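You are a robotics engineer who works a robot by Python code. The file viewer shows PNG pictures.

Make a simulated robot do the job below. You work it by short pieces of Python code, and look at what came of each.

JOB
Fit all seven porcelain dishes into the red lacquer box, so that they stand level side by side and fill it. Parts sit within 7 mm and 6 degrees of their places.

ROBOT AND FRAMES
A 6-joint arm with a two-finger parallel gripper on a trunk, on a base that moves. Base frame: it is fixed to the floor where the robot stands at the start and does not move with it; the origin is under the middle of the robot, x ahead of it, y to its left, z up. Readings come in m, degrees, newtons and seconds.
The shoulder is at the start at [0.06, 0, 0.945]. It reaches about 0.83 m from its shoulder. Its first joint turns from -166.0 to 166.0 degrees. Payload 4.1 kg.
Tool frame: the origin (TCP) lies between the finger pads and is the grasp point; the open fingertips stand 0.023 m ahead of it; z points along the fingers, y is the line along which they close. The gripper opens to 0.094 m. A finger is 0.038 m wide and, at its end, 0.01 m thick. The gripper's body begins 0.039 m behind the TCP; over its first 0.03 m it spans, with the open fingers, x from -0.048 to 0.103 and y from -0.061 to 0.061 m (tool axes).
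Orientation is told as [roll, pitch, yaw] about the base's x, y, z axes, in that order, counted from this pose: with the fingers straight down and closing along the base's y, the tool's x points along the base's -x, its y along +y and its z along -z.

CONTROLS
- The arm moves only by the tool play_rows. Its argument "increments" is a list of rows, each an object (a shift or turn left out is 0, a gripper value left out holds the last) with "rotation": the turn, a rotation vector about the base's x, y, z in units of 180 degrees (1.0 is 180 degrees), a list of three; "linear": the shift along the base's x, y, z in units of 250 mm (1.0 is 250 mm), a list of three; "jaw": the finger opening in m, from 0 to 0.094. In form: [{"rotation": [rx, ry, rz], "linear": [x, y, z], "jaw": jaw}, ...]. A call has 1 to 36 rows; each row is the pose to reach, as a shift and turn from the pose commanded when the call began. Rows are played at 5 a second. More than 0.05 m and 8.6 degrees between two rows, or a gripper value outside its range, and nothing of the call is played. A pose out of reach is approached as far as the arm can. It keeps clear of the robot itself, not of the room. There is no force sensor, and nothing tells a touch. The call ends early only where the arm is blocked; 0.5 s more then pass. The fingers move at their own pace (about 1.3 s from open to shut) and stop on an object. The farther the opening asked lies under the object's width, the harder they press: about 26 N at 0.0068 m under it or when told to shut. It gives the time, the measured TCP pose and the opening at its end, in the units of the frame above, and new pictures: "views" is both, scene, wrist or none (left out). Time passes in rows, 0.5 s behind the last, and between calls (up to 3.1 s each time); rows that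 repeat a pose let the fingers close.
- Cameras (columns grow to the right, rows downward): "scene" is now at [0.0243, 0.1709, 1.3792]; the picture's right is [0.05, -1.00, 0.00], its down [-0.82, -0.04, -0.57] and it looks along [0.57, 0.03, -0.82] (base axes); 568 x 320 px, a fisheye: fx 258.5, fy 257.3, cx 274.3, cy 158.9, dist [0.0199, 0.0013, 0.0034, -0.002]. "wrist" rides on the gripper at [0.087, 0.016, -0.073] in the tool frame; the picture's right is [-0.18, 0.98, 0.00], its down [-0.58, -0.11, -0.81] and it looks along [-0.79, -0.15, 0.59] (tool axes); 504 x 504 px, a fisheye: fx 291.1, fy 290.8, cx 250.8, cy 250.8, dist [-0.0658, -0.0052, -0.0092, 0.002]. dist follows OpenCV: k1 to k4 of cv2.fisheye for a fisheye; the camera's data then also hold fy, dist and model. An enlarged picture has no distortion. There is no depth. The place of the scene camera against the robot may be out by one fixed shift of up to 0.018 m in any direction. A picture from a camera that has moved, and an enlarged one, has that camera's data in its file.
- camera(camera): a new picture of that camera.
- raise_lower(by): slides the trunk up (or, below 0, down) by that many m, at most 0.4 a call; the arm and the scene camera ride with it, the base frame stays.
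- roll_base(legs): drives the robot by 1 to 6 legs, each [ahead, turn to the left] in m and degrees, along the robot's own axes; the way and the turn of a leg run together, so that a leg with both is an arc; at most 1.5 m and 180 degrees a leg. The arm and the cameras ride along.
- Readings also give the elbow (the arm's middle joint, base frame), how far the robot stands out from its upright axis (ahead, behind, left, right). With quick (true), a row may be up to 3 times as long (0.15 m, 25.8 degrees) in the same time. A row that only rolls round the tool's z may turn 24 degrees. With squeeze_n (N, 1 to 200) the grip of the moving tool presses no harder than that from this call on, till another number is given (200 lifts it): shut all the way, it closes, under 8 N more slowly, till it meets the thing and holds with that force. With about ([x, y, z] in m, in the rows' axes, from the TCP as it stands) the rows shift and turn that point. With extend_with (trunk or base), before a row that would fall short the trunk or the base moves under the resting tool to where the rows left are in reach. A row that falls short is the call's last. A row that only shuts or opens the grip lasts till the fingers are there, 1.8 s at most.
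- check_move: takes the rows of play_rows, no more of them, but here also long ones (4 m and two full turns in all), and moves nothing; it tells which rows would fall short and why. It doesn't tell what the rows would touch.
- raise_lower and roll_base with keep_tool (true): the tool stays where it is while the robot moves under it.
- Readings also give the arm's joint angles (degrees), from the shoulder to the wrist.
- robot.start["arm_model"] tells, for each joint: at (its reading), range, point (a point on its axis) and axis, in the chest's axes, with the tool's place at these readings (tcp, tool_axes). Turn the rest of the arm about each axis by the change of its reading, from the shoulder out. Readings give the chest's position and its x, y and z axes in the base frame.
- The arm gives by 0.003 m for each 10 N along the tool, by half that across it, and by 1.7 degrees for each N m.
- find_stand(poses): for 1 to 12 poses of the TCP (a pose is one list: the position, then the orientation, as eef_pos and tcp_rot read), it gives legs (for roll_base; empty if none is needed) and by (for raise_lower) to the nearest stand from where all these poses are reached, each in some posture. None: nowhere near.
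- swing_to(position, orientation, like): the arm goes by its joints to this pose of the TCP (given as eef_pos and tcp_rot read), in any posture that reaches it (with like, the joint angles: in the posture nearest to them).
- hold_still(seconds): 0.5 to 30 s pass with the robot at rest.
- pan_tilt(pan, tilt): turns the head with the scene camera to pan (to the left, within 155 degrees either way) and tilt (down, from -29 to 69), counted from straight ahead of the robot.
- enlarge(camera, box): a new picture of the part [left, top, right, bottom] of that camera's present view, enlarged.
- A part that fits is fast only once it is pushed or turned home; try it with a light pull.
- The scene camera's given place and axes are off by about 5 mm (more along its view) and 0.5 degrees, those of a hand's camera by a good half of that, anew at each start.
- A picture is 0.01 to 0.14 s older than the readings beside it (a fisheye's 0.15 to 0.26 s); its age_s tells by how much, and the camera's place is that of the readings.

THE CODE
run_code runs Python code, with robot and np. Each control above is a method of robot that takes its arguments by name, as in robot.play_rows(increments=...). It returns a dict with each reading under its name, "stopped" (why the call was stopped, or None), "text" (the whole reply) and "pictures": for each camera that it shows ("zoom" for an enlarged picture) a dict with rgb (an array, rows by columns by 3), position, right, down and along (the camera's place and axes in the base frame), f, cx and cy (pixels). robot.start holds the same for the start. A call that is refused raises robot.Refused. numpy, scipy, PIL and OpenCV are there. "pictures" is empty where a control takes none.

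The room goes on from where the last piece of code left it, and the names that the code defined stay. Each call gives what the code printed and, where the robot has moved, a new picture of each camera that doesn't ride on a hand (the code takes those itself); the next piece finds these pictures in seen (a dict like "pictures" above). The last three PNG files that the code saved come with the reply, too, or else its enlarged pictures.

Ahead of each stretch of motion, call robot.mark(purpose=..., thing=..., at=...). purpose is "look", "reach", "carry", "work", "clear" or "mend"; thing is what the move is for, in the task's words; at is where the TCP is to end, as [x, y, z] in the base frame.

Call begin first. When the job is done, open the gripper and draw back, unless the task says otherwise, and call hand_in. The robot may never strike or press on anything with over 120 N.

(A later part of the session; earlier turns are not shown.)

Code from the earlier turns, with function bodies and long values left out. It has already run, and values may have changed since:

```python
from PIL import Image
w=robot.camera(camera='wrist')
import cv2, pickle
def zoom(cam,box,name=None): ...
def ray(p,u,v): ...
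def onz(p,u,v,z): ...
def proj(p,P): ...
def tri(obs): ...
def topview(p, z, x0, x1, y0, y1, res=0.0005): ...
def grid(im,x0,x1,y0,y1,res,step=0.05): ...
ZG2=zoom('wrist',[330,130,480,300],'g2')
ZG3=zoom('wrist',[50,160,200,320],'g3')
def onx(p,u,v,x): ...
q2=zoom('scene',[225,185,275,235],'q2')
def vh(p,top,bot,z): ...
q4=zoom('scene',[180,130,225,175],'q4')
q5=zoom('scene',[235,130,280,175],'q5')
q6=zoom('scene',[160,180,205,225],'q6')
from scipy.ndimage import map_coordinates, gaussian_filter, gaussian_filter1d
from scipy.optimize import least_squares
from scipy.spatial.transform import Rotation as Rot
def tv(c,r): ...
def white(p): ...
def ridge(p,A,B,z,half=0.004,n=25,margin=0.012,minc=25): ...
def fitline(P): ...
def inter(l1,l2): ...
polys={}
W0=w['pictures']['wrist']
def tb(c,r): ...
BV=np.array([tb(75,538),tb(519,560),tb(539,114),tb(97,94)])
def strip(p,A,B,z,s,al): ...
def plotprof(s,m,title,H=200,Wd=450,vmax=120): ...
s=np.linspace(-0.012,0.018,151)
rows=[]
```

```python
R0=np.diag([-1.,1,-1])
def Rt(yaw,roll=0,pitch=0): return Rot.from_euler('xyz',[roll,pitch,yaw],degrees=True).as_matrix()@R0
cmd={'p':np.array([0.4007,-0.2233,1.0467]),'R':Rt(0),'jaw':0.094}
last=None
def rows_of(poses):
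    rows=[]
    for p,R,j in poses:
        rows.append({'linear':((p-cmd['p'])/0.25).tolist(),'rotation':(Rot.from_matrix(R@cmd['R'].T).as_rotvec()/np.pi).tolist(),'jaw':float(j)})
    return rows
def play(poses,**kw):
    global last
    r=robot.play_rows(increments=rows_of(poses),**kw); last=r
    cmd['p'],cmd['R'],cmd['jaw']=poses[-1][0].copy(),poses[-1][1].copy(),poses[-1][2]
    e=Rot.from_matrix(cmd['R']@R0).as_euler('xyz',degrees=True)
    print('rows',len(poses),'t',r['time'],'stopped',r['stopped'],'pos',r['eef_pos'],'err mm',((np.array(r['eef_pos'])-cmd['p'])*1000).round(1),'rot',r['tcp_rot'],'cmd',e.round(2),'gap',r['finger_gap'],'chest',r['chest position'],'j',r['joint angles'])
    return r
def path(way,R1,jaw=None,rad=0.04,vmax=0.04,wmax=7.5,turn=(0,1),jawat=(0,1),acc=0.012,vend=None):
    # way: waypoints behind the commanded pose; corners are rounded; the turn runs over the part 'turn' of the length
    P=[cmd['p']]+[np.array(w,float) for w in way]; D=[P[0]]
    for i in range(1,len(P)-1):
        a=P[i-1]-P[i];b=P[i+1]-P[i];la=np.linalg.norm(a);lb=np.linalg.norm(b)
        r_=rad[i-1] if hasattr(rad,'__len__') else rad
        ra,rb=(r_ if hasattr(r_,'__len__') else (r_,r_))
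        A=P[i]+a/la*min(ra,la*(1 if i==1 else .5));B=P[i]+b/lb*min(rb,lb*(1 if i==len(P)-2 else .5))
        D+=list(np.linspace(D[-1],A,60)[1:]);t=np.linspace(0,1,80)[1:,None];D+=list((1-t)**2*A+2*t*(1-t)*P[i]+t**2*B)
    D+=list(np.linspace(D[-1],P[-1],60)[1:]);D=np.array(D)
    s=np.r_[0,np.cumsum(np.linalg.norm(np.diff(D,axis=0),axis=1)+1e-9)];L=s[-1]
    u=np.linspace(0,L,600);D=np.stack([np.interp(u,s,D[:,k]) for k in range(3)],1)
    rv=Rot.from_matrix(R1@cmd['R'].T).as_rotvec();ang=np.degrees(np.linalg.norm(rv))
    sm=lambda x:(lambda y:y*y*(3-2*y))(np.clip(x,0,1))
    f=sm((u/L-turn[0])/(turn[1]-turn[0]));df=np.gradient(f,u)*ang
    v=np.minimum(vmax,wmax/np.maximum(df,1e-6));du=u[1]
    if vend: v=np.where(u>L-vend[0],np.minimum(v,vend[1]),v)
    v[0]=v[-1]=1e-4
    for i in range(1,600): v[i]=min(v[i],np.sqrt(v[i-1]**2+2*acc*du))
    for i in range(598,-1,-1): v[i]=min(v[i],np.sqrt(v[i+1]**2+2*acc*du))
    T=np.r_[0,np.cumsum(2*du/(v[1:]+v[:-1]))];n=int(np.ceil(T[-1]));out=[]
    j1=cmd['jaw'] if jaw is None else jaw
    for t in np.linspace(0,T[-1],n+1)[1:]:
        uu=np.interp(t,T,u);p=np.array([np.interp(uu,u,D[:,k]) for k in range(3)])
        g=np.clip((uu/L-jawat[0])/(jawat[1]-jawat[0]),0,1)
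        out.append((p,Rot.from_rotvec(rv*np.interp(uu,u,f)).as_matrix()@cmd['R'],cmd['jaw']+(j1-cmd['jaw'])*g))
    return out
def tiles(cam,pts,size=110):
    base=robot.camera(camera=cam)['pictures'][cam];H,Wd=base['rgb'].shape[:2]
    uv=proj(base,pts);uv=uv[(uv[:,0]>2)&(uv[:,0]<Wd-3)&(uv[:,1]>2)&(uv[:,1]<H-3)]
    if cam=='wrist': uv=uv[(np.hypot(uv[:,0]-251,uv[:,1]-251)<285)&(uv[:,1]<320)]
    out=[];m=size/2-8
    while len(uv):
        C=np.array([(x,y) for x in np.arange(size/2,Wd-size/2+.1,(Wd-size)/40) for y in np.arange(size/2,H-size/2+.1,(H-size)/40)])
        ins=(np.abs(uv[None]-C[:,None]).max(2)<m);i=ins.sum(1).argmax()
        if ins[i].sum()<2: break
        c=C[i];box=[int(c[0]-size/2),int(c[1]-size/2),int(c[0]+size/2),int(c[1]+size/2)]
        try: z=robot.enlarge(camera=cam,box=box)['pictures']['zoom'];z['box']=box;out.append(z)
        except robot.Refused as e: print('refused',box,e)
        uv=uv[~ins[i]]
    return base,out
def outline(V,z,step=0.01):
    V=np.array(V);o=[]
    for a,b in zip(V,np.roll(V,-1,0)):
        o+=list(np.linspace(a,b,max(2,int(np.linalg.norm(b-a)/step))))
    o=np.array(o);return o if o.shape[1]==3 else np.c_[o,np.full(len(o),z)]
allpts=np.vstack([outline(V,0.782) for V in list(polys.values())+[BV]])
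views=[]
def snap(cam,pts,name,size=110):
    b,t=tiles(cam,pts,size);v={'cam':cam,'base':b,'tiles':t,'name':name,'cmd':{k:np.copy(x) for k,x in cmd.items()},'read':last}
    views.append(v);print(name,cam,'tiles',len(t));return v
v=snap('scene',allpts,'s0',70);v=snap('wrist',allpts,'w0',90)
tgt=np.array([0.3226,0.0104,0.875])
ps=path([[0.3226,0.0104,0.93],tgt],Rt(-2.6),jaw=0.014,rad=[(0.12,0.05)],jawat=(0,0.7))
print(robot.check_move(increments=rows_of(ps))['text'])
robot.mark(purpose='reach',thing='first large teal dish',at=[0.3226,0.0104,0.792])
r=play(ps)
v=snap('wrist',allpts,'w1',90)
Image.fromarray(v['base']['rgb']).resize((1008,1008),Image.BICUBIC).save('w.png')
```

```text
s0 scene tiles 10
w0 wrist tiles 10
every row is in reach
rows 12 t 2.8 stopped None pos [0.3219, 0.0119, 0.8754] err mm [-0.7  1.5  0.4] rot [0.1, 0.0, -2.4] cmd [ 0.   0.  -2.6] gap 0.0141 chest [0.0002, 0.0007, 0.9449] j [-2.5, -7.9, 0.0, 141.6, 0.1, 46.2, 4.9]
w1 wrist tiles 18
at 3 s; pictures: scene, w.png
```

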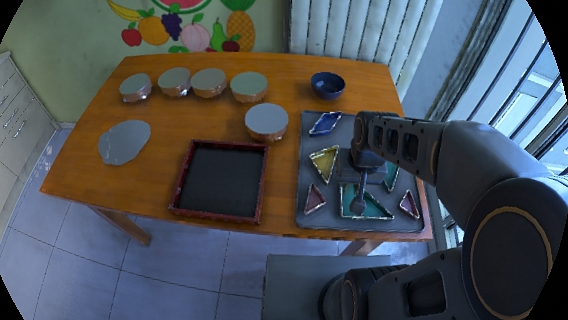

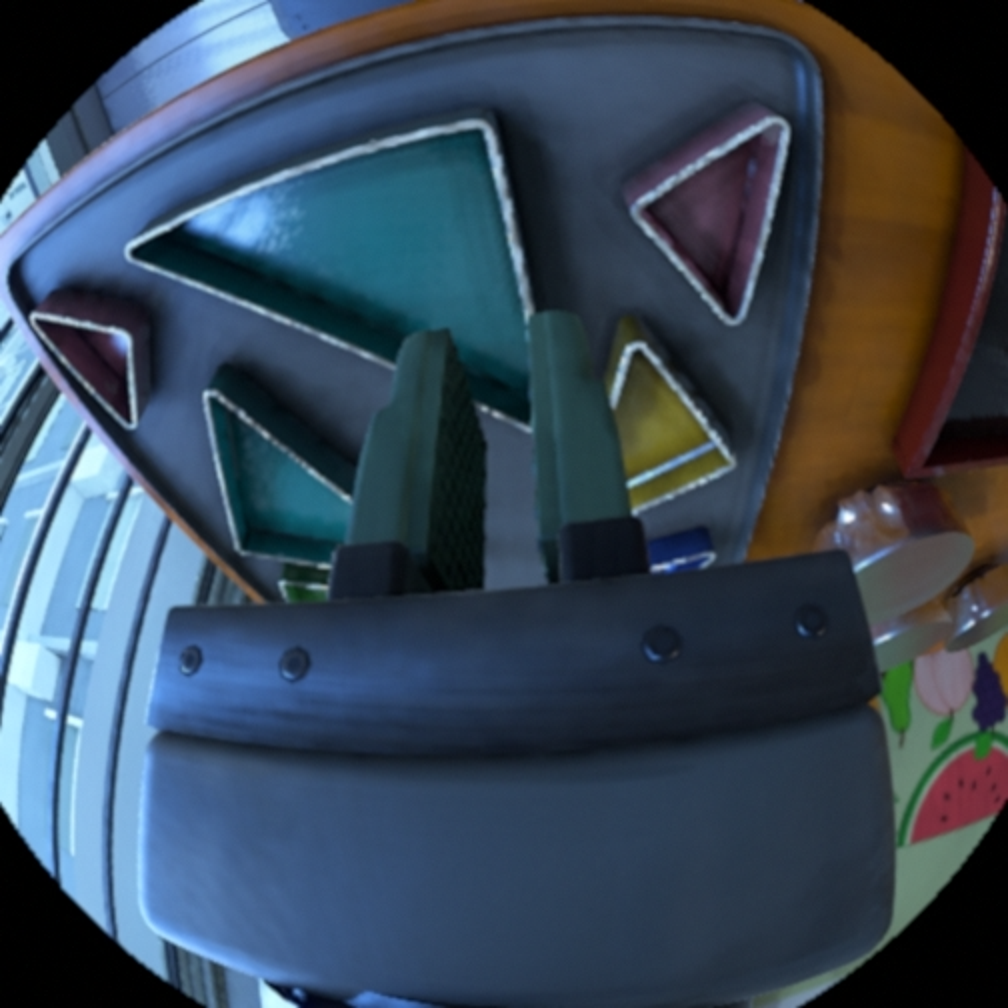

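```python
NOM={'T':np.array([(0,0),(-2,2),(-2,-2)],float),'M':np.array([(0,0),(-1,1),(-1,-1)],float)*np.sqrt(2),'S':np.array([(0,0),(-1,1),(-1,-1)],float),
'Q':np.array([(-1,-1),(1,-1),(1,1),(-1,1)],float)/np.sqrt(2),'P':np.array([(-2,2),(-1,1),(1,1),(0,2)],float)}
for k in NOM: NOM[k]=NOM[k]-NOM[k].mean(0)
def inset(V,d):
    E=np.roll(V,-1,0)-V;E/=np.linalg.norm(E,axis=1)[:,None];N=np.c_[-E[:,1],E[:,0]];Np=np.roll(N,1,0)
    return V+d*(N+Np)/(1+(N*Np).sum(1))[:,None]
def shape(k,S,d): return inset(NOM[k[0]]*S/4,d)
def R2(a): a=np.radians(a);return np.array([[np.cos(a),-np.sin(a)],[np.sin(a),np.cos(a)]])
def verts(k,pose,S,d):
    # pose: x,y,z,yaw[,rx,ry] (deg)
    V=shape(k,S,d)@R2(pose[3]).T;V=np.c_[V,np.zeros(len(V))]
    if len(pose)>4: V=Rot.from_rotvec(np.radians([pose[4],pose[5],0])).apply(V)
    return V+np.array(pose[:3])
def pose_from(k,V):
    Lc=shape(k,0.2208,0.0023);V=np.array(V);A=Lc-Lc.mean(0);B=V-V.mean(0)
    a=np.degrees(np.arctan2((A[:,0]*B[:,1]-A[:,1]*B[:,0]).sum(),(A*B).sum()));t=V.mean(0)-R2(a)@Lc.mean(0)
    return np.array([t[0],t[1],0.782,a]),np.abs(Lc@R2(a).T+t-V).max()
poses0={}
for k in polys: poses0[k],e=pose_from(k,polys[k]);print(k,poses0[k].round(4),round(e,4))
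def camRp(p):
    R=np.stack([p['right'],p['down'],p['along']],1);U,_,Vt=np.linalg.svd(R);return U@Vt,np.array(p['position'])
def corr(p,c,dv=None):
    R,o=camRp(p);o=o+R@c[:3];R=R@Rot.from_rotvec(np.radians(c[3:])).as_matrix()
    if dv is not None: o=o+dv[:3];R=Rot.from_rotvec(np.radians(dv[3:])).as_matrix()@R
    return R,o
def withcam(p,R,o):
    q=dict(p);q['right'],q['down'],q['along'],q['position']=R[:,0],R[:,1],R[:,2],o;return q
CAL={'scene':np.zeros(6),'wrist':np.zeros(6)}
def vcam(v): return corr(v['base'],CAL[v['cam']],v.get('dv'))
def detect(v,V,half=0.004,step=0.003,margin=0.009,minc=30):
    # white rim ridge along the edges of V (n x 3); gives edge index and ray in camera axes
    R,o=vcam(v);s=np.linspace(-half,half,int(half*2/0.0001)+1);out=[]
    for t_ in v['tiles']: white(t_)
    T=[withcam(t_,R,o) for t_ in v['tiles']]
    for e in range(len(V)):
        A=V[e];B=V[(e+1)%len(V)];L=np.linalg.norm(B-A);t=(B-A)/L;nr=np.cross(t,[0,0,1.]);nr/=np.linalg.norm(nr)
        for a in np.arange(margin,L-margin,step):
            P=A+a*t+s[:,None]*nr;best=None
            if (P[0]-o)@R[:,2]<0.01: continue
            for q in T:
                uv=proj(q,P[[0,-1]]);H,Wd=q['rgb'].shape[:2]
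                if uv.min()>1 and uv[:,0].max()<Wd-2 and uv[:,1].max()<H-2 and (best is None or q['f']>best['f']): best=q
            if best is None: continue
            uv=proj(best,P);val=map_coordinates(best['_w'],[uv[:,1],uv[:,0]],order=1);i=val.argmax()
            lo=max(val[:i+1].min(),val[i:].min())
            if val[i]-lo<minc: continue
            th=(val[i]+lo)/2;l=r=i
            while val[l]>th: l-=1
            while val[r]>th: r+=1
            lf=l+(th-val[l])/(val[l+1]-val[l]);rf=r-(th-val[r])/(val[r-1]-val[r]);wd=(rf-lf)*(s[1]-s[0])
            if wd<0.0013 or wd>0.0048: continue
            X=A+a*t+np.interp((lf+rf)/2,np.arange(len(s)),s)*nr;dd=R.T@(X-o)
            out.append(np.r_[e,dd/np.linalg.norm(dd),wd])
    return np.array(out).reshape(-1,5)
def resid(ob,V,R,o):
    e=ob[:,0].astype(int);A=V[e];B=V[(e+1)%len(V)];d=ob[:,1:4]@R.T
    n=np.cross(B-A,d);n/=np.linalg.norm(n,axis=1)[:,None];return ((A-o)*n).sum(1)
G={'S':0.2208,'d':0.0023,'z':0.782}
def bundle(vs,half,fixd=False):
    keys=list(poses0);obs=[]
    for i,v in enumerate(vs):
        for k in v.get('on',keys):
            ob=detect(v,verts(k,poses0[k],G['S'],G['d']),half=half)
            if len(ob)>=4: obs.append((i,k,ob))
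    x0=np.r_[CAL['scene'],CAL['wrist'],G['S'],G['d'],G['z'],np.concatenate([poses0[k][[0,1,3]] for k in keys]),np.concatenate([v.get('dv',np.zeros(6)) for v in vs])]
    n0=15+3*len(keys)
    def f(x,rep=False):
        cams=[corr(v['base'],x[:6] if v['cam']=='scene' else x[6:12],x[n0+6*i:n0+6*i+6]) for i,v in enumerate(vs)]
        Vs={k:verts(k,[x[15+3*j],x[16+3*j],x[14],x[17+3*j]],x[12],x[13]) for j,k in enumerate(keys)}
        rs=[resid(ob,Vs[k],*cams[i]) for i,k,ob in obs]
        if rep: return rs
        r=np.concatenate(rs)/0.00025;r=np.sign(r)*np.sqrt(np.log1p(r*r))*0.5
        pr=[x[:3]/0.011,x[3:6]/0.5,x[6:9]/0.003,x[9:12]/0.3]
        for i,v in enumerate(vs): pr.append(x[n0+6*i:n0+6*i+6]/np.array([4e-4]*3+[0.08]*3))
        return np.concatenate([r]+pr)
    sc=np.r_[[1e-3]*3,[.1]*3,[1e-3]*3,[.1]*3,[1e-3]*3,[1e-3,1e-3,.3]*len(keys),([1e-3]*3+[.1]*3)*len(vs)]
    so=least_squares(f,x0,x_scale=sc,max_nfev=60);x=so.x
    sd=np.sqrt(np.diag(np.linalg.inv(so.jac.T@so.jac)))
    CAL['scene']=x[:6];CAL['wrist']=x[6:12];G['S'],G['d'],G['z']=x[12:15]
    for j,k in enumerate(keys): poses0[k]=np.array([x[15+3*j],x[16+3*j],x[14],x[17+3*j]])
    for i,v in enumerate(vs): v['dv']=x[n0+6*i:n0+6*i+6]
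    rs=f(x,True)
    print('half',half,{v['name']:(sum(len(r) for r,o in zip(rs,obs) if o[0]==i),round(1000*np.median(np.abs(np.concatenate([r for r,o in zip(rs,obs) if o[0]==i]))),3)) for i,v in enumerate(vs)})
    print(' scene',x[:6].round(4),'wrist',x[6:12].round(4),'sd',sd[6:12].round(4),'S,d,z',x[12:15].round(5),sd[12:15].round(5),'T1 sd',sd[15:18].round(4))
for h in (0.009,0.006,0.004): bundle(views,h)
for k in poses0: print(k,poses0[k].round(4))
for v in views: print(v['name'],v['dv'].round(4))
def overlay(v,Vs,name,scale=2,cols=None):
    R,o=vcam(v);q=withcam(v['base'],R,o);im=cv2.resize(q['rgb'],None,fx=scale,fy=scale,interpolation=cv2.INTER_CUBIC)
    for j,V in enumerate(Vs):
        for u in (proj(q,outline(V,0,0.004))+0.5)*scale-0.5: cv2.circle(im,(int(round(u[0])),int(round(u[1]))),1,(255,0,0) if cols is None else cols[j],-1)
    if v['cam']=='wrist': im=im[:340*scale]
    Image.fromarray(im).save(name+'.png')
overlay(views[-1],[verts(k,poses0[k],G['S'],G['d']) for k in poses0],'ov')
```

```text
T1 [ 3.211000e-01 -3.930000e-02  7.820000e-01  1.324101e+02] 0.0001
T2 [  0.4544  -0.1358   0.782  -72.6366] 0.0001
M [4.43500e-01 4.65000e-02 7.82000e-01 7.24471e+01] 0.0004
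S1 [ 3.21500e-01  8.32000e-02  7.82000e-01 -1.02505e+02] 0.0002
S2 [ 0.3093 -0.1874  0.782  97.4421] 0.0002
Q [   0.5655   -0.1762    0.782  -112.6833] 0.0003
P [  0.5958   0.0316   0.782  -30.067 ] 0.0002
half 0.009 {'s0': (698, np.float64(0.055)), 'w0': (570, np.float64(0.041)), 'w1': (269, np.float64(0.06))}
 scene [-0.0017 -0.0023  0.0069 -0.1158 -0.2226 -0.1489] wrist [-3.000e-04 -1.000e-04 -7.000e-04 -1.479e-01 -3.810e-02 -1.960e-02] sd [0.0029 0.0029 0.0029 0.0791 0.1221 0.0965] S,d,z [0.22052 0.00236 0.77659] [6.30e-04 7.00e-05 2.99e-03] T1 sd [0.0029 0.0029 0.1362]
half 0.006 {'s0': (700, np.float64(0.055)), 'w0': (606, np.float64(0.041)), 'w1': (418, np.float64(0.049))}
 scene [-0.0011 -0.0023  0.007  -0.1057 -0.2512 -0.1596] wrist [-2.000e-04 -1.000e-04 -7.000e-04 -1.853e-01 -4.330e-02 -3.730e-02] sd [0.0029 0.0029 0.0029 0.066  0.1174 0.0923] S,d,z [0.22047 0.00237 0.77686] [5.90e-04 7.00e-05 2.97e-03] T1 sd [0.0029 0.0029 0.1345]
half 0.004 {'s0': (700, np.float64(0.055)), 'w0': (613, np.float64(0.041)), 'w1': (421, np.float64(0.047))}
 scene [-0.0012 -0.0023  0.007  -0.1054 -0.2466 -0.1568] wrist [-2.000e-04 -1.000e-04 -7.000e-04 -1.856e-01 -4.470e-02 -3.670e-02] sd [0.0029 0.0029 0.0029 0.0658 0.1174 0.0922] S,d,z [0.2205  0.00238 0.77686] [5.90e-04 7.00e-05 2.97e-03] T1 sd [0.0029 0.0029 0.1345]
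T1 [ 3.264000e-01 -3.510000e-02  7.769000e-01  1.327243e+02]
T2 [  0.46    -0.1307   0.7769 -72.2787]
M [4.48100e-01 5.11000e-02 7.76900e-01 7.26721e+01]
S1 [ 3.263000e-01  8.720000e-02  7.769000e-01 -1.023277e+02]
S2 [ 0.3154 -0.1831  0.7769 97.7356]
Q [   0.5708   -0.1702    0.7769 -112.3374]
P [  0.6001   0.037    0.7769 -29.8576]
s0 [ 0.      0.     -0.      0.0027  0.0028  0.0069]
w0 [ 0.     -0.0001 -0.0002  0.0243  0.0404 -0.0111]
w1 [-0.      0.0001  0.0002 -0.0329 -0.0513  0.0099]
at 3 s; pictures: ov.png
```

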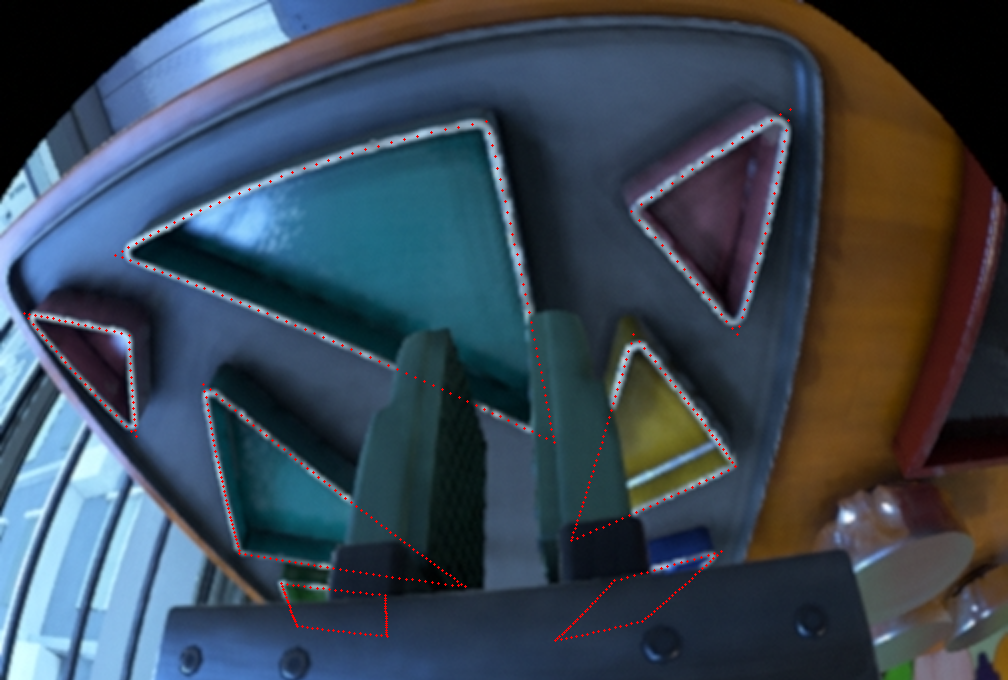

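```python
v=views[-1]
F1=zoom('wrist',[190,145,310,265],'f1')
def toolpose(r):
    e=r['tcp_rot'];return Rt(e[2],e[0],e[1]),np.array(r['eef_pos'])
Rtool,ptool=toolpose(last)
Rc,oc=camRp(v['base'])
print('cam in tool',(Rtool.T@(oc-ptool)).round(4),(Rtool.T@Rc).round(4))
Rs,ps_=toolpose(robot.start);Rc0,oc0=camRp(W0)
print('cam in tool',(Rs.T@(oc0-ps_)).round(4),(Rs.T@Rc0).round(4))
im=cv2.resize(F1['rgb'],None,fx=2,fy=2,interpolation=cv2.INTER_CUBIC)
im=np.clip(im.astype(float)*1.6,0,255).astype(np.uint8)
q=withcam(F1,*corr(F1,CAL['wrist']))
for sgn in (1,-1):
    pts=np.array([(0.019,sgn*0.00705,-0.02),(0.019,sgn*0.00705,0.023),(-0.019,sgn*0.00705,0.023),(0.019,sgn*0.00705,0.023),(0.019,sgn*0.01705,0.023),(0.019,sgn*0.01705,0.003)])
    uv=(proj(q,pts@Rtool.T+ptool)+.5)*2-.5
    cv2.polylines(im,[uv.round().astype(np.int32)],False,(255,0,0),1)
Image.fromarray(im).save('f1.png')
```

```text
cam in tool [ 0.0879  0.016  -0.074 ] [[-1.848e-01 -5.813e-01 -7.925e-01]
 [ 9.828e-01 -1.097e-01 -1.487e-01]
 [-5.000e-04 -8.063e-01  5.915e-01]]
cam in tool [ 0.0871  0.0163 -0.0725] [[-0.185  -0.5796 -0.7936]
 [ 0.9827 -0.1076 -0.1505]
 [ 0.0019 -0.8077  0.5895]]
at 3 s; pictures: f1.png
```

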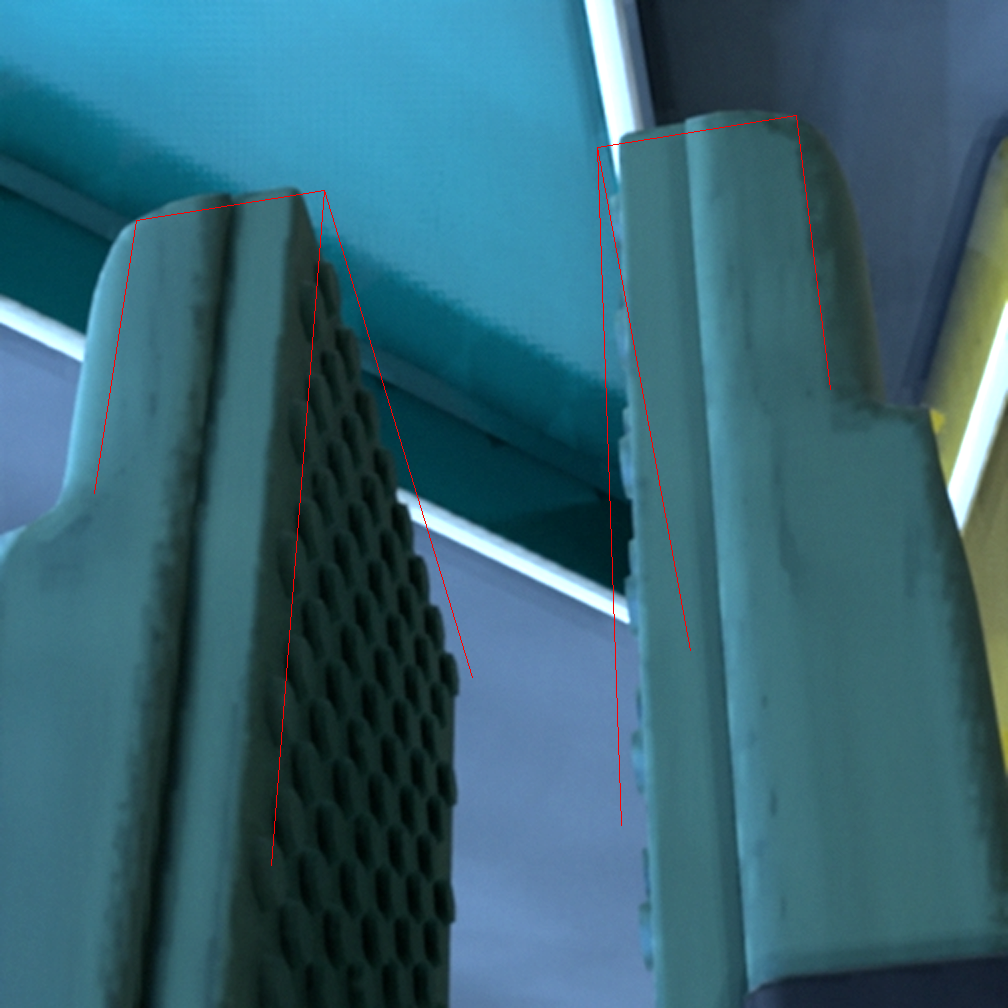

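```python
RcT=(Rtool.T@Rc+Rs.T@Rc0)/2;U,_,Vt=np.linalg.svd(RcT);RcT=U@Vt;ocT=np.array([0.0874,0.0161,-0.0732])
def rayT(p,u,v_):
    R,o=camRp(p);return RcT@Rot.from_rotvec(np.radians(CAL['wrist'][3:])).as_matrix()@R.T@ray(p,u,v_)
for sg,(p0,a),(p1,b) in ((1,(ZG2,(97,153)),(F1,(343,59))),(-1,(ZG3,(317,118)),(F1,(116,98))),(1,(ZG2,(195,352)),(F1,(374,497)))):
    d0=rayT(p0,*a);d1=rayT(p1,*b);o0=ocT-np.array([0,sg*0.04695,0]);o1=ocT-np.array([0,sg*0.00705,0])
    A=np.zeros((3,3));bb=np.zeros(3)
    for d_,o_ in ((d0,o0),(d1,o1)): M=np.eye(3)-np.outer(d_,d_);A+=M;bb+=M@o_
    X=np.linalg.solve(A,bb);print(sg,X.round(4),np.linalg.norm(np.cross(d0,X-o0)).round(5))
# box in the three views
for vv in views:
    q=withcam(vv['base'],*vcam(vv));print(vv['name'],proj(q,np.c_[BV+[0.005,0.003],[0.777]*4]).round(0).tolist(),[t['box'] for t in vv['tiles']])
```

```text
1 [0.0219 0.005  0.0192] 4e-05
-1 [ 0.0219 -0.0031  0.0187] 5e-05
1 [ 0.0223  0.0049 -0.0302] 0.00024
s0 [[173.0, 207.0], [256.0, 218.0], [266.0, 147.0], [195.0, 141.0]] [[348, 112, 418, 182], [298, 137, 368, 207], [361, 162, 431, 232], [286, 87, 356, 157], [211, 131, 281, 201], [161, 156, 231, 226], [286, 156, 356, 226], [161, 100, 231, 170], [199, 156, 269, 226], [311, 156, 381, 226]]
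w0 [[542.0, 84.0], [505.0, 40.0], [505.0, 127.0], [544.0, 147.0]] [[393, 41, 483, 131], [258, 103, 348, 193], [372, 113, 462, 203], [258, 0, 348, 90], [300, 62, 390, 152], [351, 0, 441, 90], [269, 31, 359, 121], [186, 0, 276, 90], [372, 0, 462, 90], [382, 72, 472, 162]]
w1 [[560.0, 125.0], [501.0, 68.0], [458.0, 234.0], [538.0, 224.0]] [[124, 238, 214, 328], [269, 238, 359, 328], [20, 155, 110, 245], [238, 155, 328, 245], [414, 155, 504, 245], [72, 207, 162, 297], [300, 93, 390, 183], [0, 93, 90, 183], [289, 165, 379, 255], [310, 20, 400, 110], [62, 72, 152, 162], [165, 31, 255, 121], [144, 217, 234, 307], [175, 124, 265, 214], [82, 134, 172, 224], [279, 207, 369, 297], [414, 82, 504, 172], [165, 134, 255, 224]]
at 3 s; pictures: none, as the robot has not moved
```

```python
WPRI=RcT.T@np.array([-0.003,-0.001,0.0038]);print(WPRI)
import inspect
def bundle(vs,half):
    keys=list(poses0);obs=[]
    for i,v in enumerate(vs):
        for k in v.get('on',keys):
            ob=detect(v,verts(k,poses0[k],G['S'],G['d']),half=half)
            if len(ob)>=4: obs.append((i,k,ob))
    x0=np.r_[CAL['scene'],CAL['wrist'],G['S'],G['d'],G['z'],np.concatenate([poses0[k][[0,1,3]] for k in keys]),np.concatenate([v.get('dv',np.zeros(6)) for v in vs])]
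    n0=15+3*len(keys)
    def f(x,rep=False):
        cams=[corr(v['base'],x[:6] if v['cam']=='scene' else x[6:12],x[n0+6*i:n0+6*i+6]) for i,v in enumerate(vs)]
        Vs={k:verts(k,[x[15+3*j],x[16+3*j],x[14],x[17+3*j]],x[12],x[13]) for j,k in enumerate(keys)}
        rs=[resid(ob,Vs[k],*cams[i]) for i,k,ob in obs]
        if rep: return rs
        r=np.concatenate(rs)/0.00025;r=np.sign(r)*np.sqrt(np.log1p(r*r))*0.5
        pr=[x[:3]/0.011,x[3:6]/0.5,(x[6:9]-WPRI)/0.0008,x[9:12]/0.3]
        for i,v in enumerate(vs): pr.append(x[n0+6*i:n0+6*i+6]/np.array([4e-4]*3+[0.08]*3))
        return np.concatenate([r]+pr)
    sc=np.r_[[1e-3]*3,[.1]*3,[1e-3]*3,[.1]*3,[1e-3]*3,[1e-3,1e-3,.3]*len(keys),([1e-3]*3+[.1]*3)*len(vs)]
    so=least_squares(f,x0,x_scale=sc,max_nfev=80);x=so.x
    sd=np.sqrt(np.diag(np.linalg.inv(so.jac.T@so.jac)))
    CAL['scene']=x[:6];CAL['wrist']=x[6:12];G['S'],G['d'],G['z']=x[12:15]
    for j,k in enumerate(keys): poses0[k]=np.array([x[15+3*j],x[16+3*j],x[14],x[17+3*j]])
    for i,v in enumerate(vs): v['dv']=x[n0+6*i:n0+6*i+6]
    rs=f(x,True)
    print('half',half,{v['name']:(sum(len(r) for r,o in zip(rs,obs) if o[0]==i),float(round(1000*np.median(np.abs(np.concatenate([r for r,o in zip(rs,obs) if o[0]==i]))),3))) for i,v in enumerate(vs)})
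    print(' scene',x[:6].round(4),'wrist',x[6:12].round(4),'sd',sd[6:12].round(4),'S,d,z',x[12:15].round(5),sd[12:15].round(5))
np.set_printoptions(suppress=True,linewidth=150)
bundle(views,0.004);bundle(views,0.004)
for k in poses0: print(k,poses0[k].round(4))
def sample(v,P):
    R,o=vcam(v);out=np.full((len(P),3),np.nan)
    for t in sorted(v['tiles'],key=lambda t:t['f']):
        q=withcam(t,R,o);uv=proj(q,P);H,Wd=t['rgb'].shape[:2]
        k=(uv[:,0]>0)&(uv[:,0]<Wd-1)&(uv[:,1]>0)&(uv[:,1]<H-1)&((P-o)@R[:,2]>0)
        if k.any(): out[k]=np.stack([map_coordinates(t['rgb'][...,c],[uv[k,1],uv[k,0]],order=1,output=float) for c in range(3)],-1)
    return out
def wallimg(v,A,B,off,z0=0.006,z1=-0.04,res=0.0002):
    # picture of the vertical plane through A-B, shifted outward by off
    L=np.linalg.norm(B-A);t=(B-A)/L;nr=np.cross(t,[0,0,1.]);al=np.arange(0,min(L,0.16),res);zz=np.arange(z0,z1,-res)
    P=A+off*nr+al[None,:,None]*t+zz[:,None,None]*np.array([0,0,1.])
    im=np.clip(np.nan_to_num(sample(v,P.reshape(-1,3))).reshape(len(zz),len(al),3)*1.6,0,255).astype(np.uint8)
    im=np.pad(im,((0,4),(0,860-im.shape[1]),(0,0)))
    for g in range(0,40,5):
        r=int((z0+g/1000)/res);cv2.line(im,(0,r),(15,r),(255,255,0));cv2.line(im,(395,r),(410,r),(255,255,0));cv2.putText(im,str(g),(17,r+4),0,0.4,(255,255,0))
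    o=vcam(v)[1];cv2.putText(im,'%s tan %.2f'%(v['name'],-((A-o)@nr)/(A-o)[2]),(650,20),0,0.5,(255,255,0))
    return im
V=verts('T1',poses0['T1'],G['S'],G['d']);VM=verts('M',poses0['M'],G['S'],G['d']);VS=verts('S1',poses0['S1'],G['S'],G['d']);VQ=verts('Q',poses0['Q'],G['S'],G['d'])
Image.fromarray(np.vstack([wallimg(views[2],V[1],V[2],-0.0011),wallimg(views[0],V[1],V[2],-0.0011),wallimg(views[2],VM[2],VM[0],-0.0011),wallimg(views[0],VM[2],VM[0],-0.0011)])).save('a.png')
Image.fromarray(np.vstack([wallimg(views[2],VS[2],VS[0],0.0011),wallimg(views[1],VS[0],VS[1],0.0011),wallimg(views[2],VM[0],VM[1],0.0011),wallimg(views[0],VQ[0],VQ[1],0.0011)])).save('b.png')
```

```text
[-0.00042541 -0.00121667  0.00477271]
half 0.004 {'s0': (700, 0.056), 'w0': (613, 0.041), 'w1': (421, 0.048)}
 scene [ 0.0001 -0.0027  0.0124 -0.1036 -0.2558 -0.1704] wrist [-0.0004 -0.0012  0.0047 -0.1868 -0.0328 -0.0468] sd [0.0008 0.0008 0.0008 0.0658 0.1164 0.0915] S,d,z [0.22045 0.00238 0.77284] [0.00059 0.00007 0.00101]
half 0.004 {'s0': (700, 0.056), 'w0': (613, 0.041), 'w1': (422, 0.048)}
 scene [ 0.0001 -0.0027  0.0124 -0.1036 -0.2553 -0.1703] wrist [-0.0004 -0.0012  0.0047 -0.1864 -0.033  -0.0469] sd [0.0008 0.0008 0.0008 0.0658 0.1164 0.0915] S,d,z [0.22045 0.00238 0.77284] [0.00059 0.00007 0.00101]
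T1 [  0.33    -0.0361   0.7728 132.74  ]
T2 [  0.4636  -0.1316   0.7728 -72.263 ]
M [ 0.4516  0.0502  0.7728 72.6887]
S1 [   0.3298    0.0862    0.7728 -102.3109]
S2 [ 0.319  -0.184   0.7728 97.7506]
Q [   0.5743   -0.1711    0.7728 -112.3211]
P [  0.6036   0.0361   0.7728 -29.8396]
at 3 s; pictures: a.png, b.png
```

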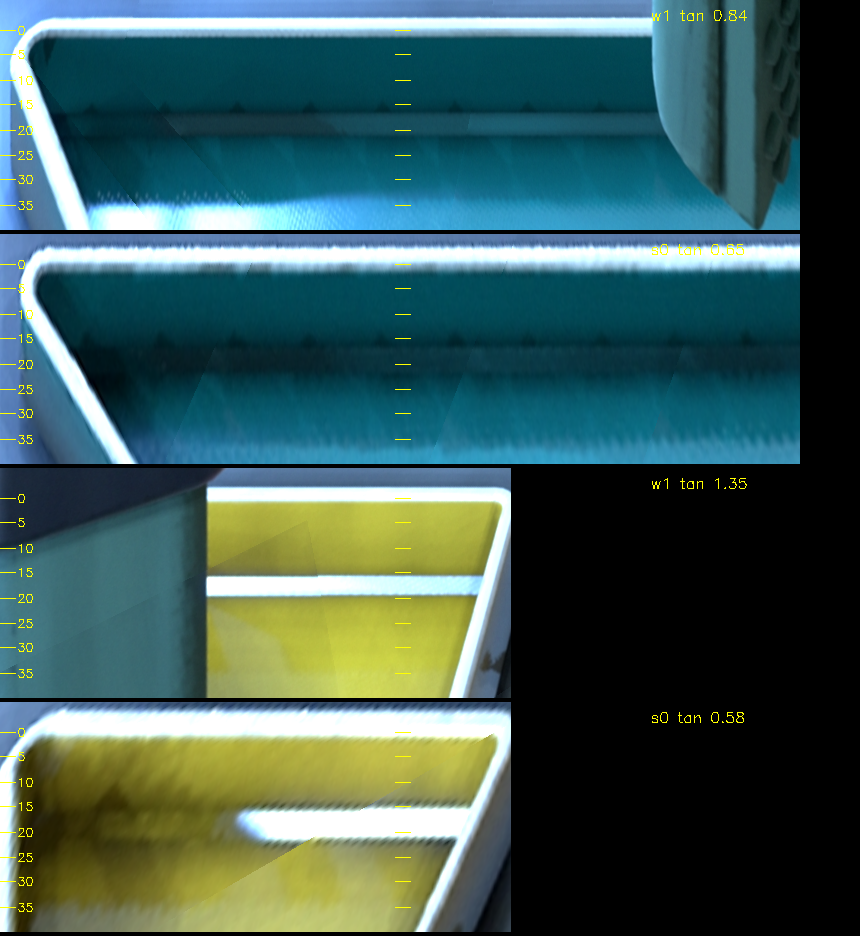

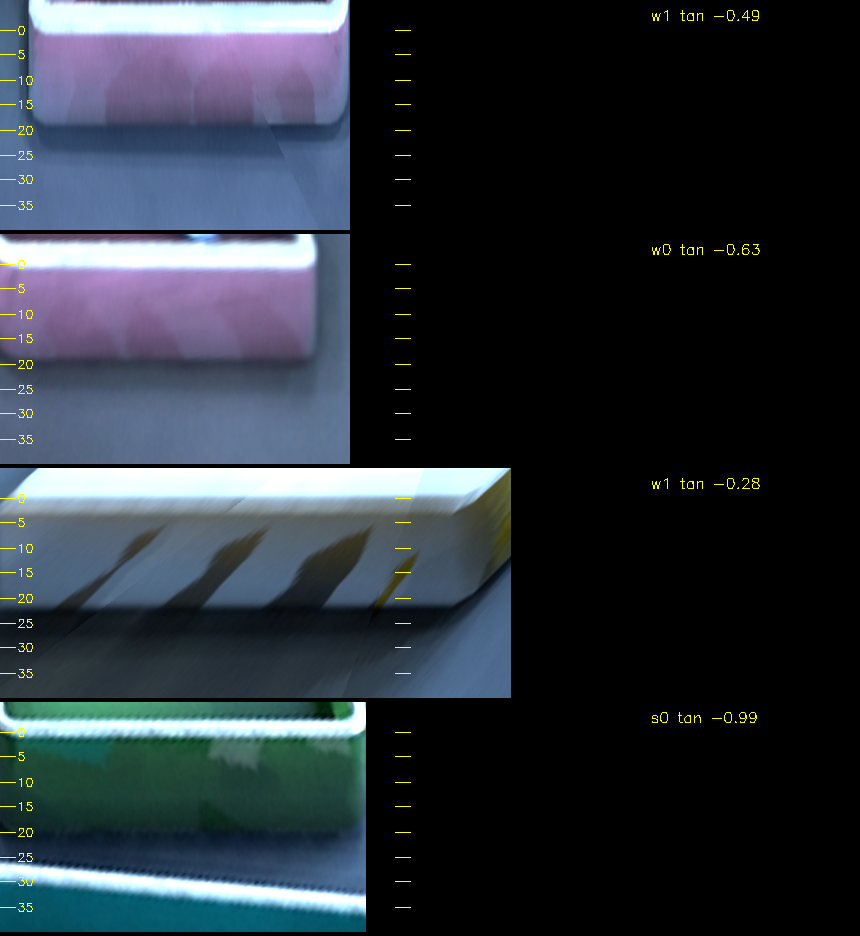

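```python
def boxV(b,off=0):
    h=b[4]/2+off;return np.c_[np.array([(-h,h),(-h,-h),(h,-h),(h,h)])@R2(b[3]).T+b[:2],[b[2]]*4]
qs=withcam(views[0]['base'],*vcam(views[0]))
BVc=np.array([onz(qs,*proj(views[0]['base'],np.r_[b,0.782])[0],0.773) for b in BV]);print(BVc)
BOX=np.array([*BVc.mean(0),-2.4,0.2225])
def topv(v,z,x0,x1,y0,y1,res=0.0004,gain=1.5):
    xs=np.arange(x1,x0,-res); ys=np.arange(y1,y0,-res);XX,YY=np.meshgrid(xs,ys,indexing='ij')
    im=sample(v,np.stack([XX.ravel(),YY.ravel(),np.full(XX.size,z)],-1)).reshape(*XX.shape,3)
    return np.clip(np.nan_to_num(im)*gain,0,255).astype(np.uint8)
def drawpoly(im,V,x1,y1,res,col=(255,255,0)):
    pts=np.c_[(y1-V[:,1])/res,(x1-V[:,0])/res];cv2.polylines(im,[(pts*16).round().astype(np.int32)],True,col,1,cv2.LINE_AA,4)
ims=[]
for vv in (views[0],views[2]):
    im=topv(vv,0.773,0.24,0.53,0.19,0.27,gain=2);drawpoly(im,boxV(BOX),0.53,0.27,0.0004);ims.append(im)
Image.fromarray(np.hstack(ims)).resize((600,1088)).save('a.png')
```

```text
[[0.2779335  0.45549532 0.773     ]
 [0.26789972 0.23323707 0.773     ]
 [0.49060329 0.22434114 0.773     ]
 [0.49978615 0.44541778 0.773     ]]
at 3 s; pictures: a.png
```

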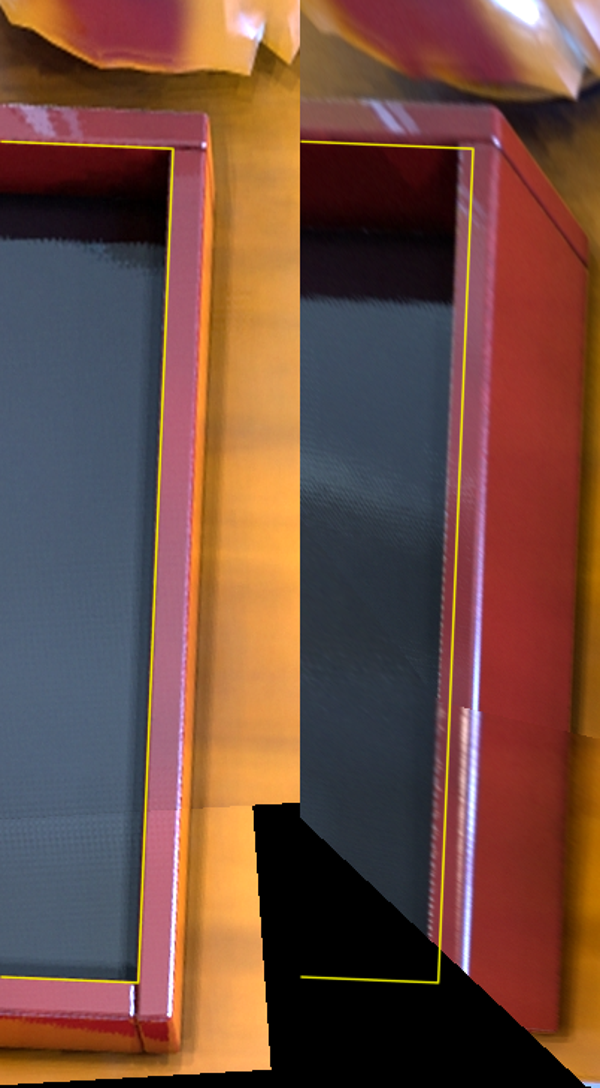

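```python
BVc=np.array([onz(qs,*proj(views[0]['base'],np.r_[b,0.782])[0],0.776) for b in BV]);BOX=np.array([*BVc.mean(0),-2.4,0.2212])
def tool_from_cam(v):
    R,o=camRp(v['base']);Rt_=R@RcT.T;return Rt_,o-Rt_@ocT
def eul(R): return Rot.from_matrix(R@R0).as_euler('xyz',degrees=True)
Rt_,pt_=tool_from_cam(views[-1]);print('tool by camera',pt_.round(4),eul(Rt_).round(2))
def pinch_pose(k,e,frm,dist,yawnear):
    V=verts(k,poses0[k],G['S'],G['d']);A=V[e];B=V[(e+1)%len(V)]
    if frm=='end': A,B=B,A
    t=(B-A)/np.linalg.norm(B-A);P=A+t*dist;yaw=np.degrees(np.arctan2(t[1],t[0]));yaw=(yaw-yawnear+90)%180-90+yawnear
    return np.array([P[0],P[1],G['z']+0.010]),yaw
gp,gy=pinch_pose('T1',2,'end',0.049,0);print(gp,gy)
ps=path([gp+[0,0,0.035],gp],Rt(gy),rad=0.015,vmax=0.025,acc=0.008,turn=(0,0.6),vend=(0.02,0.012))
c=robot.check_move(increments=rows_of(ps));print(c['text'])
```

```text
tool by camera [0.3213 0.0119 0.8761] [ 0.18  0.06 -2.39]
[0.33135419 0.01350028 0.78284163] -2.2600082886199715
every row is in reach
at 3 s; pictures: scene
```

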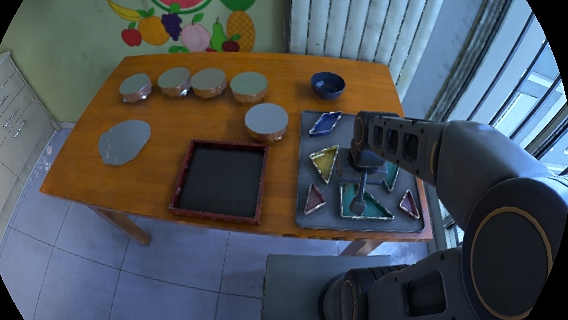

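```python
gp2=gp+np.array([0.0005,-0.001,-0.0003])
ps=path([gp2+[0,0,0.035],gp2],Rt(gy-0.1),rad=0.015,vmax=0.025,acc=0.008,turn=(0,0.6),vend=(0.02,0.012))
robot.mark(purpose='reach',thing='first large teal dish',at=gp2.round(4).tolist())
r=play(ps)
v=snap('wrist',np.vstack([outline(verts(k,poses0[k],G['S'],G['d']),0) for k in ('T1','S1','M')]),'w2',110)
Rt_,pt_=tool_from_cam(v);print('tool by camera',pt_.round(4),((pt_-cmd['p'])*1000).round(1),eul(Rt_).round(2))
overlay(v,[verts(k,poses0[k],G['S'],G['d']) for k in poses0],'ov')
```

```text
rows 8 t 4.8 stopped None pos [0.3319, 0.014, 0.7821] err mm [ 0.   1.5 -0.4] rot [0.1, 0.0, -2.4] cmd [ 0.    0.   -2.36] gap 0.0141 chest [0.0002, 0.0006, 0.9449] j [-2.6, 10.2, 0.0, 143.6, 0.2, 26.2, 4.8]
w2 wrist tiles 10
tool by camera [0.3331 0.0134 0.7839] [1.3 0.9 1.4] [ 0.03  0.04 -2.34]
at 5 s; pictures: scene, ov.png
```

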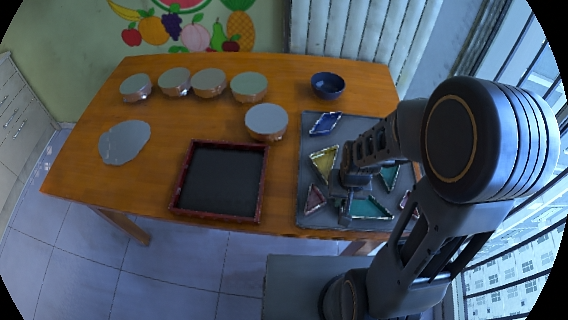

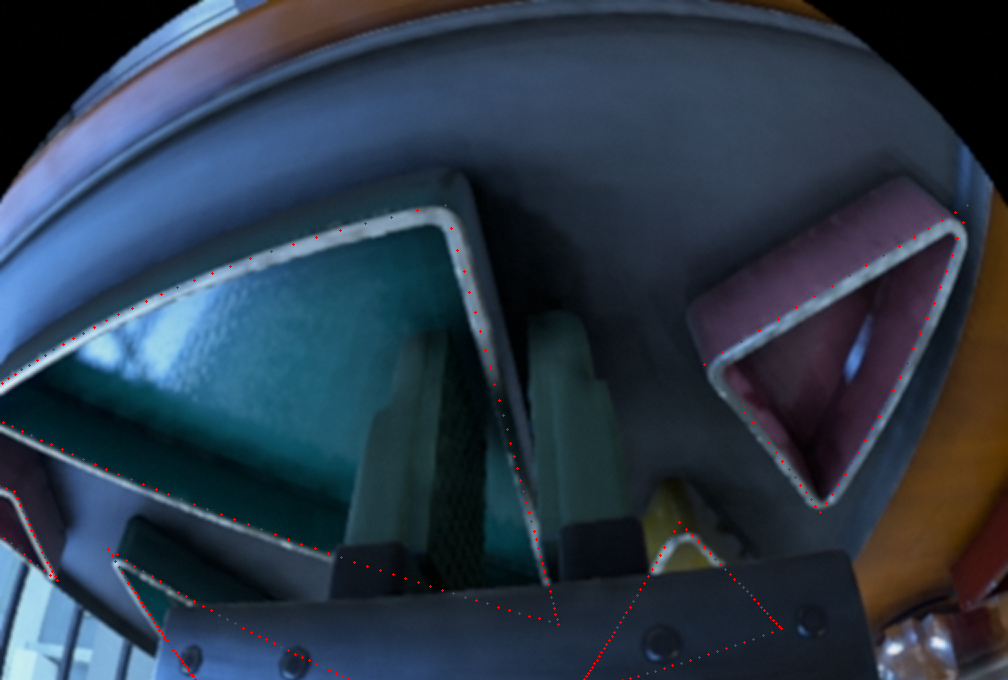

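```python
def fitcam(v,objs,halfs=(0.004,0.003),rotsd=0.15):
    # where the camera really is against known dishes (objs: key->pose)
    v['dv']=v.get('dv',np.zeros(6))
    for h in halfs:
        Vs={k:verts(k,p,G['S'],G['d']) for k,p in objs.items()};obs={k:detect(v,Vs[k],half=h) for k in Vs};obs={k:o for k,o in obs.items() if len(o)>=4}
        def f(x):
            R,o=corr(v['base'],CAL[v['cam']],x);r=np.concatenate([resid(obs[k],Vs[k],R,o) for k in obs])/0.00025
            return np.r_[np.sign(r)*np.sqrt(np.log1p(r*r))*0.5,x/np.array([0.002]*3+[rotsd]*3)]
        v['dv']=least_squares(f,v['dv'],x_scale=[1e-3]*3+[.1]*3).x
    R,o=vcam(v);print('dv',(v['dv'][:3]*1000).round(2),v['dv'][3:].round(2),{k:(len(obs[k]),float(np.round(1000*np.median(np.abs(resid(obs[k],Vs[k],R,o))),3))) for k in obs})
def tool_true(v):
    Rt_,pt_=tool_from_cam(v);dv=v.get('dv',np.zeros(6));R=Rot.from_rotvec(np.radians(dv[3:])).as_matrix()@Rt_
    return R,camRp(v['base'])[1]+dv[:3]-R@ocT
def fitdish(v,k,p0,halfs=(0.006,0.004,0.003),tiltsd=2.0,zsd=0.01,show=True):
    p0=np.r_[p0,np.zeros(6-len(p0))];p=p0.copy();R,o=vcam(v)
    for h in halfs:
        ob=detect(v,verts(k,p,G['S'],G['d']),half=h,step=0.002,margin=0.007)
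        def f(x):
            r=resid(ob,verts(k,x,G['S'],G['d']),R,o)/0.00025
            return np.r_[np.sign(r)*np.sqrt(np.log1p(r*r))*0.5,(x-p0)/np.array([.01,.01,zsd,5,tiltsd,tiltsd])]
        so=least_squares(f,p,x_scale=[1e-3]*3+[.3]*3);p=so.x
    sd=np.sqrt(np.diag(np.linalg.inv(so.jac.T@so.jac)))
    if show: print(k,'pose',p[:3].round(4),p[3:].round(2),'sd',(sd[:3]*1000).round(2),sd[3:].round(2),'n',np.bincount(ob[:,0].astype(int)),'res',np.round(1000*np.median(np.abs(resid(ob,verts(k,p,G['S'],G['d']),R,o))),3))
    return p
fitcam(views[-1],poses0)
R_,p_=tool_true(views[-1]);print('true-cmd',((p_-cmd['p'])*1000).round(1),eul(R_).round(2))
r=play([(cmd['p'],cmd['R'],0.0)])
v=snap('wrist',np.vstack([outline(verts(k,poses0[k],G['S'],G['d']),0) for k in ('T1','S1','M')]),'w3',110)
fitcam(v,{k:poses0[k] for k in poses0 if k!='T1'})
R_,p_=tool_true(v);print('true-cmd',((p_-cmd['p'])*1000).round(1),eul(R_).round(2))
pT=fitdish(v,'T1',poses0['T1']);print(poses0['T1'])
overlay(v,[verts('T1',pT,G['S'],G['d'])],'ov')
```

```text
dv [-0.41 -0.56 -1.65] [ 0.2   0.01 -0.08] {'T1': (88, 0.054), 'T2': (13, 0.041), 'M': (13, 0.058), 'S1': (55, 0.07), 'S2': (29, 0.072)}
true-cmd [ 0.8  0.5 -0.3] [ 0.23  0.06 -2.42]
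rows 1 t 5.6 stopped None pos [0.3319, 0.0141, 0.7826] err mm [0.  1.6 0.1] rot [0.1, 0.0, -2.4] cmd [ 0.    0.   -2.36] gap 0.0025 chest [0.0002, 0.0006, 0.9449] j [-2.6, 10.1, 0.0, 143.6, 0.2, 26.3, 4.8]
w3 wrist tiles 9
dv [-0.6  -0.44 -2.52] [ 0.17  0.05 -0.05] {'T2': (13, 0.096), 'M': (11, 0.064), 'S1': (54, 0.045), 'S2': (12, 0.014)}
true-cmd [ 0.5  0.6 -0.9] [ 0.19  0.09 -2.38]
T1 pose [ 0.3297 -0.0368  0.7732] [132.74   0.11   0.21] sd [0.99 0.96 1.64] [0.55 1.27 0.78] n [46 67 13] res 0.035
[  0.32998133  -0.036067     0.77284163 132.73999171]
at 6 s; pictures: scene, ov.png
```

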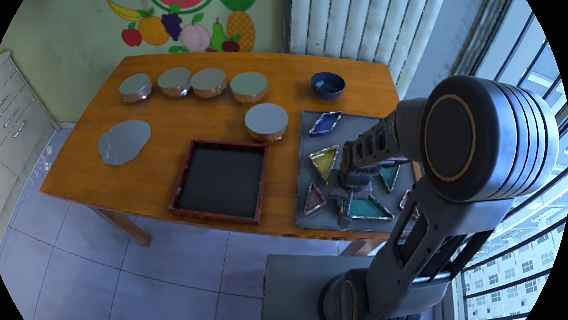

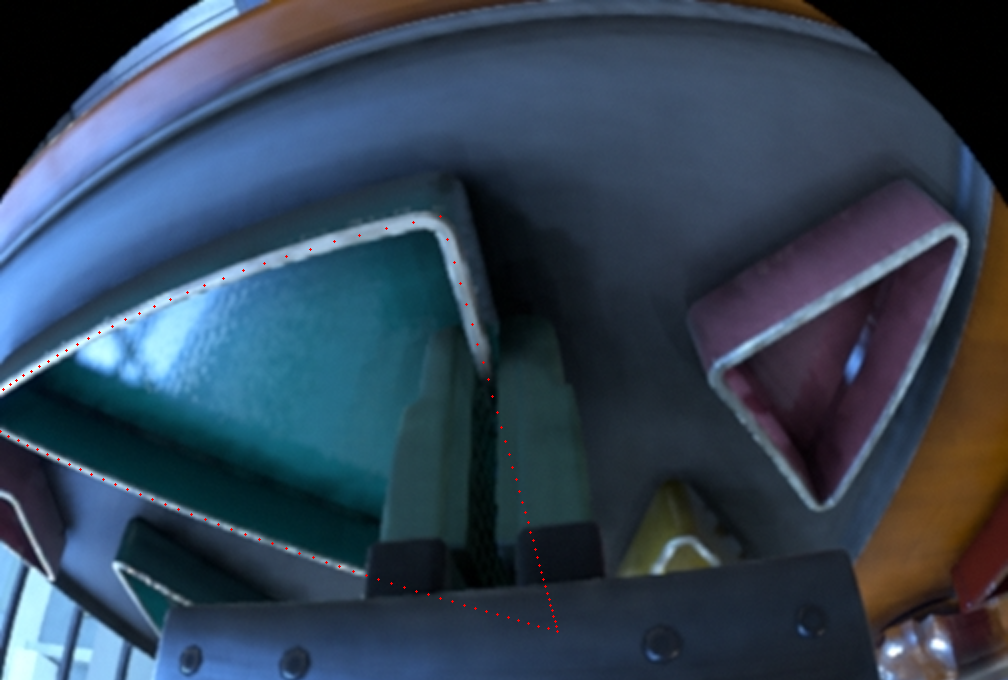

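```python
LAY={'T1':((0,-4/3),90),'T2':((-4/3,0),0),'M':((4/3,4/3),45),'P':((-0.5,1.5),0),'S1':((0,2/3),-90),'S2':((5/3,-1),180),'Q':((1,0),-135)}
def place_pose(k,bias=(0,0),z=0.779):
    c=(np.array(LAY[k][0])*G['S']/4+bias)@R2(BOX[3]).T+BOX[:2];return np.array([c[0],c[1],z,LAY[k][1]+BOX[3]])
def T4(R,p): T=np.eye(4);T[:3,:3]=R;T[:3,3]=p;return T
def Tpose(p):
    R=Rot.from_euler('z',p[3],degrees=True).as_matrix()
    if len(p)>4: R=Rot.from_rotvec(np.radians([p[4],p[5],0])).as_matrix()@R
    return T4(R,p[:3])
def poseT(T):
    z=T[:3,2];ax=np.cross([0,0,1],z);s=np.linalg.norm(ax);rv=ax/max(s,1e-12)*np.arcsin(s)
    R=Rot.from_rotvec(-rv).as_matrix()@T[:3,:3]
    return np.r_[T[:3,3],np.degrees(np.arctan2(R[1,0],R[0,0])),np.degrees(rv[:2])]
inv=np.linalg.inv
pT=fitdish(views[-1],'T1',poses0['T1'],tiltsd=0.05,zsd=0.0001)
HAND=inv(T4(*tool_true(views[-1])))@Tpose(pT)
print('rim in tool',(verts('T1',[0,0,0,0],G['S'],G['d'])@HAND[:3,:3].T+HAND[:3,3]).round(4))
im=topv(views[0],0.776,0.25,0.53,0.2,0.48,res=0.0004)
for k in LAY: drawpoly(im,verts(k,place_pose(k),G['S'],G['d']-0.00125),0.53,0.48,0.0004)
Image.fromarray(im).save('lay.png')
Tt=Tpose(place_pose('T1'))@inv(HAND);yaw=eul(Tt[:3,:3])[2];print(Tt[:3,3],eul(Tt[:3,:3]))
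hov=np.r_[Tt[:2,3],0.820]
p0=cmd['p'];ps=path([p0+[0,0,0.07],np.r_[hov[:2],0.853],hov],Rt(yaw),rad=[(0.045,0.05),(0.06,0.03)],vmax=0.035,acc=0.008,turn=(0.12,0.9))
print(robot.check_move(increments=rows_of(ps))['text'])
robot.mark(purpose='carry',thing='first large teal dish',at=Tt[:3,3].round(4).tolist())
r=play(ps)
```

```text
T1 pose [ 0.3299 -0.037   0.7729] [132.72  -0.02   0.01] sd [0.1  0.15 0.08] [0.1  0.05 0.05] n [48 67 13] res 0.066
rim in tool [[ 0.05   -0.0007  0.0089]
 [ 0.0498 -0.1485  0.0083]
 [-0.0978 -0.0005  0.0087]]
[0.41644963 0.29901372 0.78780808] [  0.21474765   0.08328701 -47.49242348]
every row is in reach
rows 16 t 9.1 stopped None pos [0.4188, 0.3005, 0.8202] err mm [2.4 1.5 0.2] rot [-0.1, 0.1, -47.2] cmd [  0.     0.   -47.49] gap 0.0001 chest [0.0002, 0.0007, 0.9449] j [-39.9, 31.0, 0.0, 100.6, 0.2, 48.5, 87.0]
at 9 s; pictures: scene, lay.png
```

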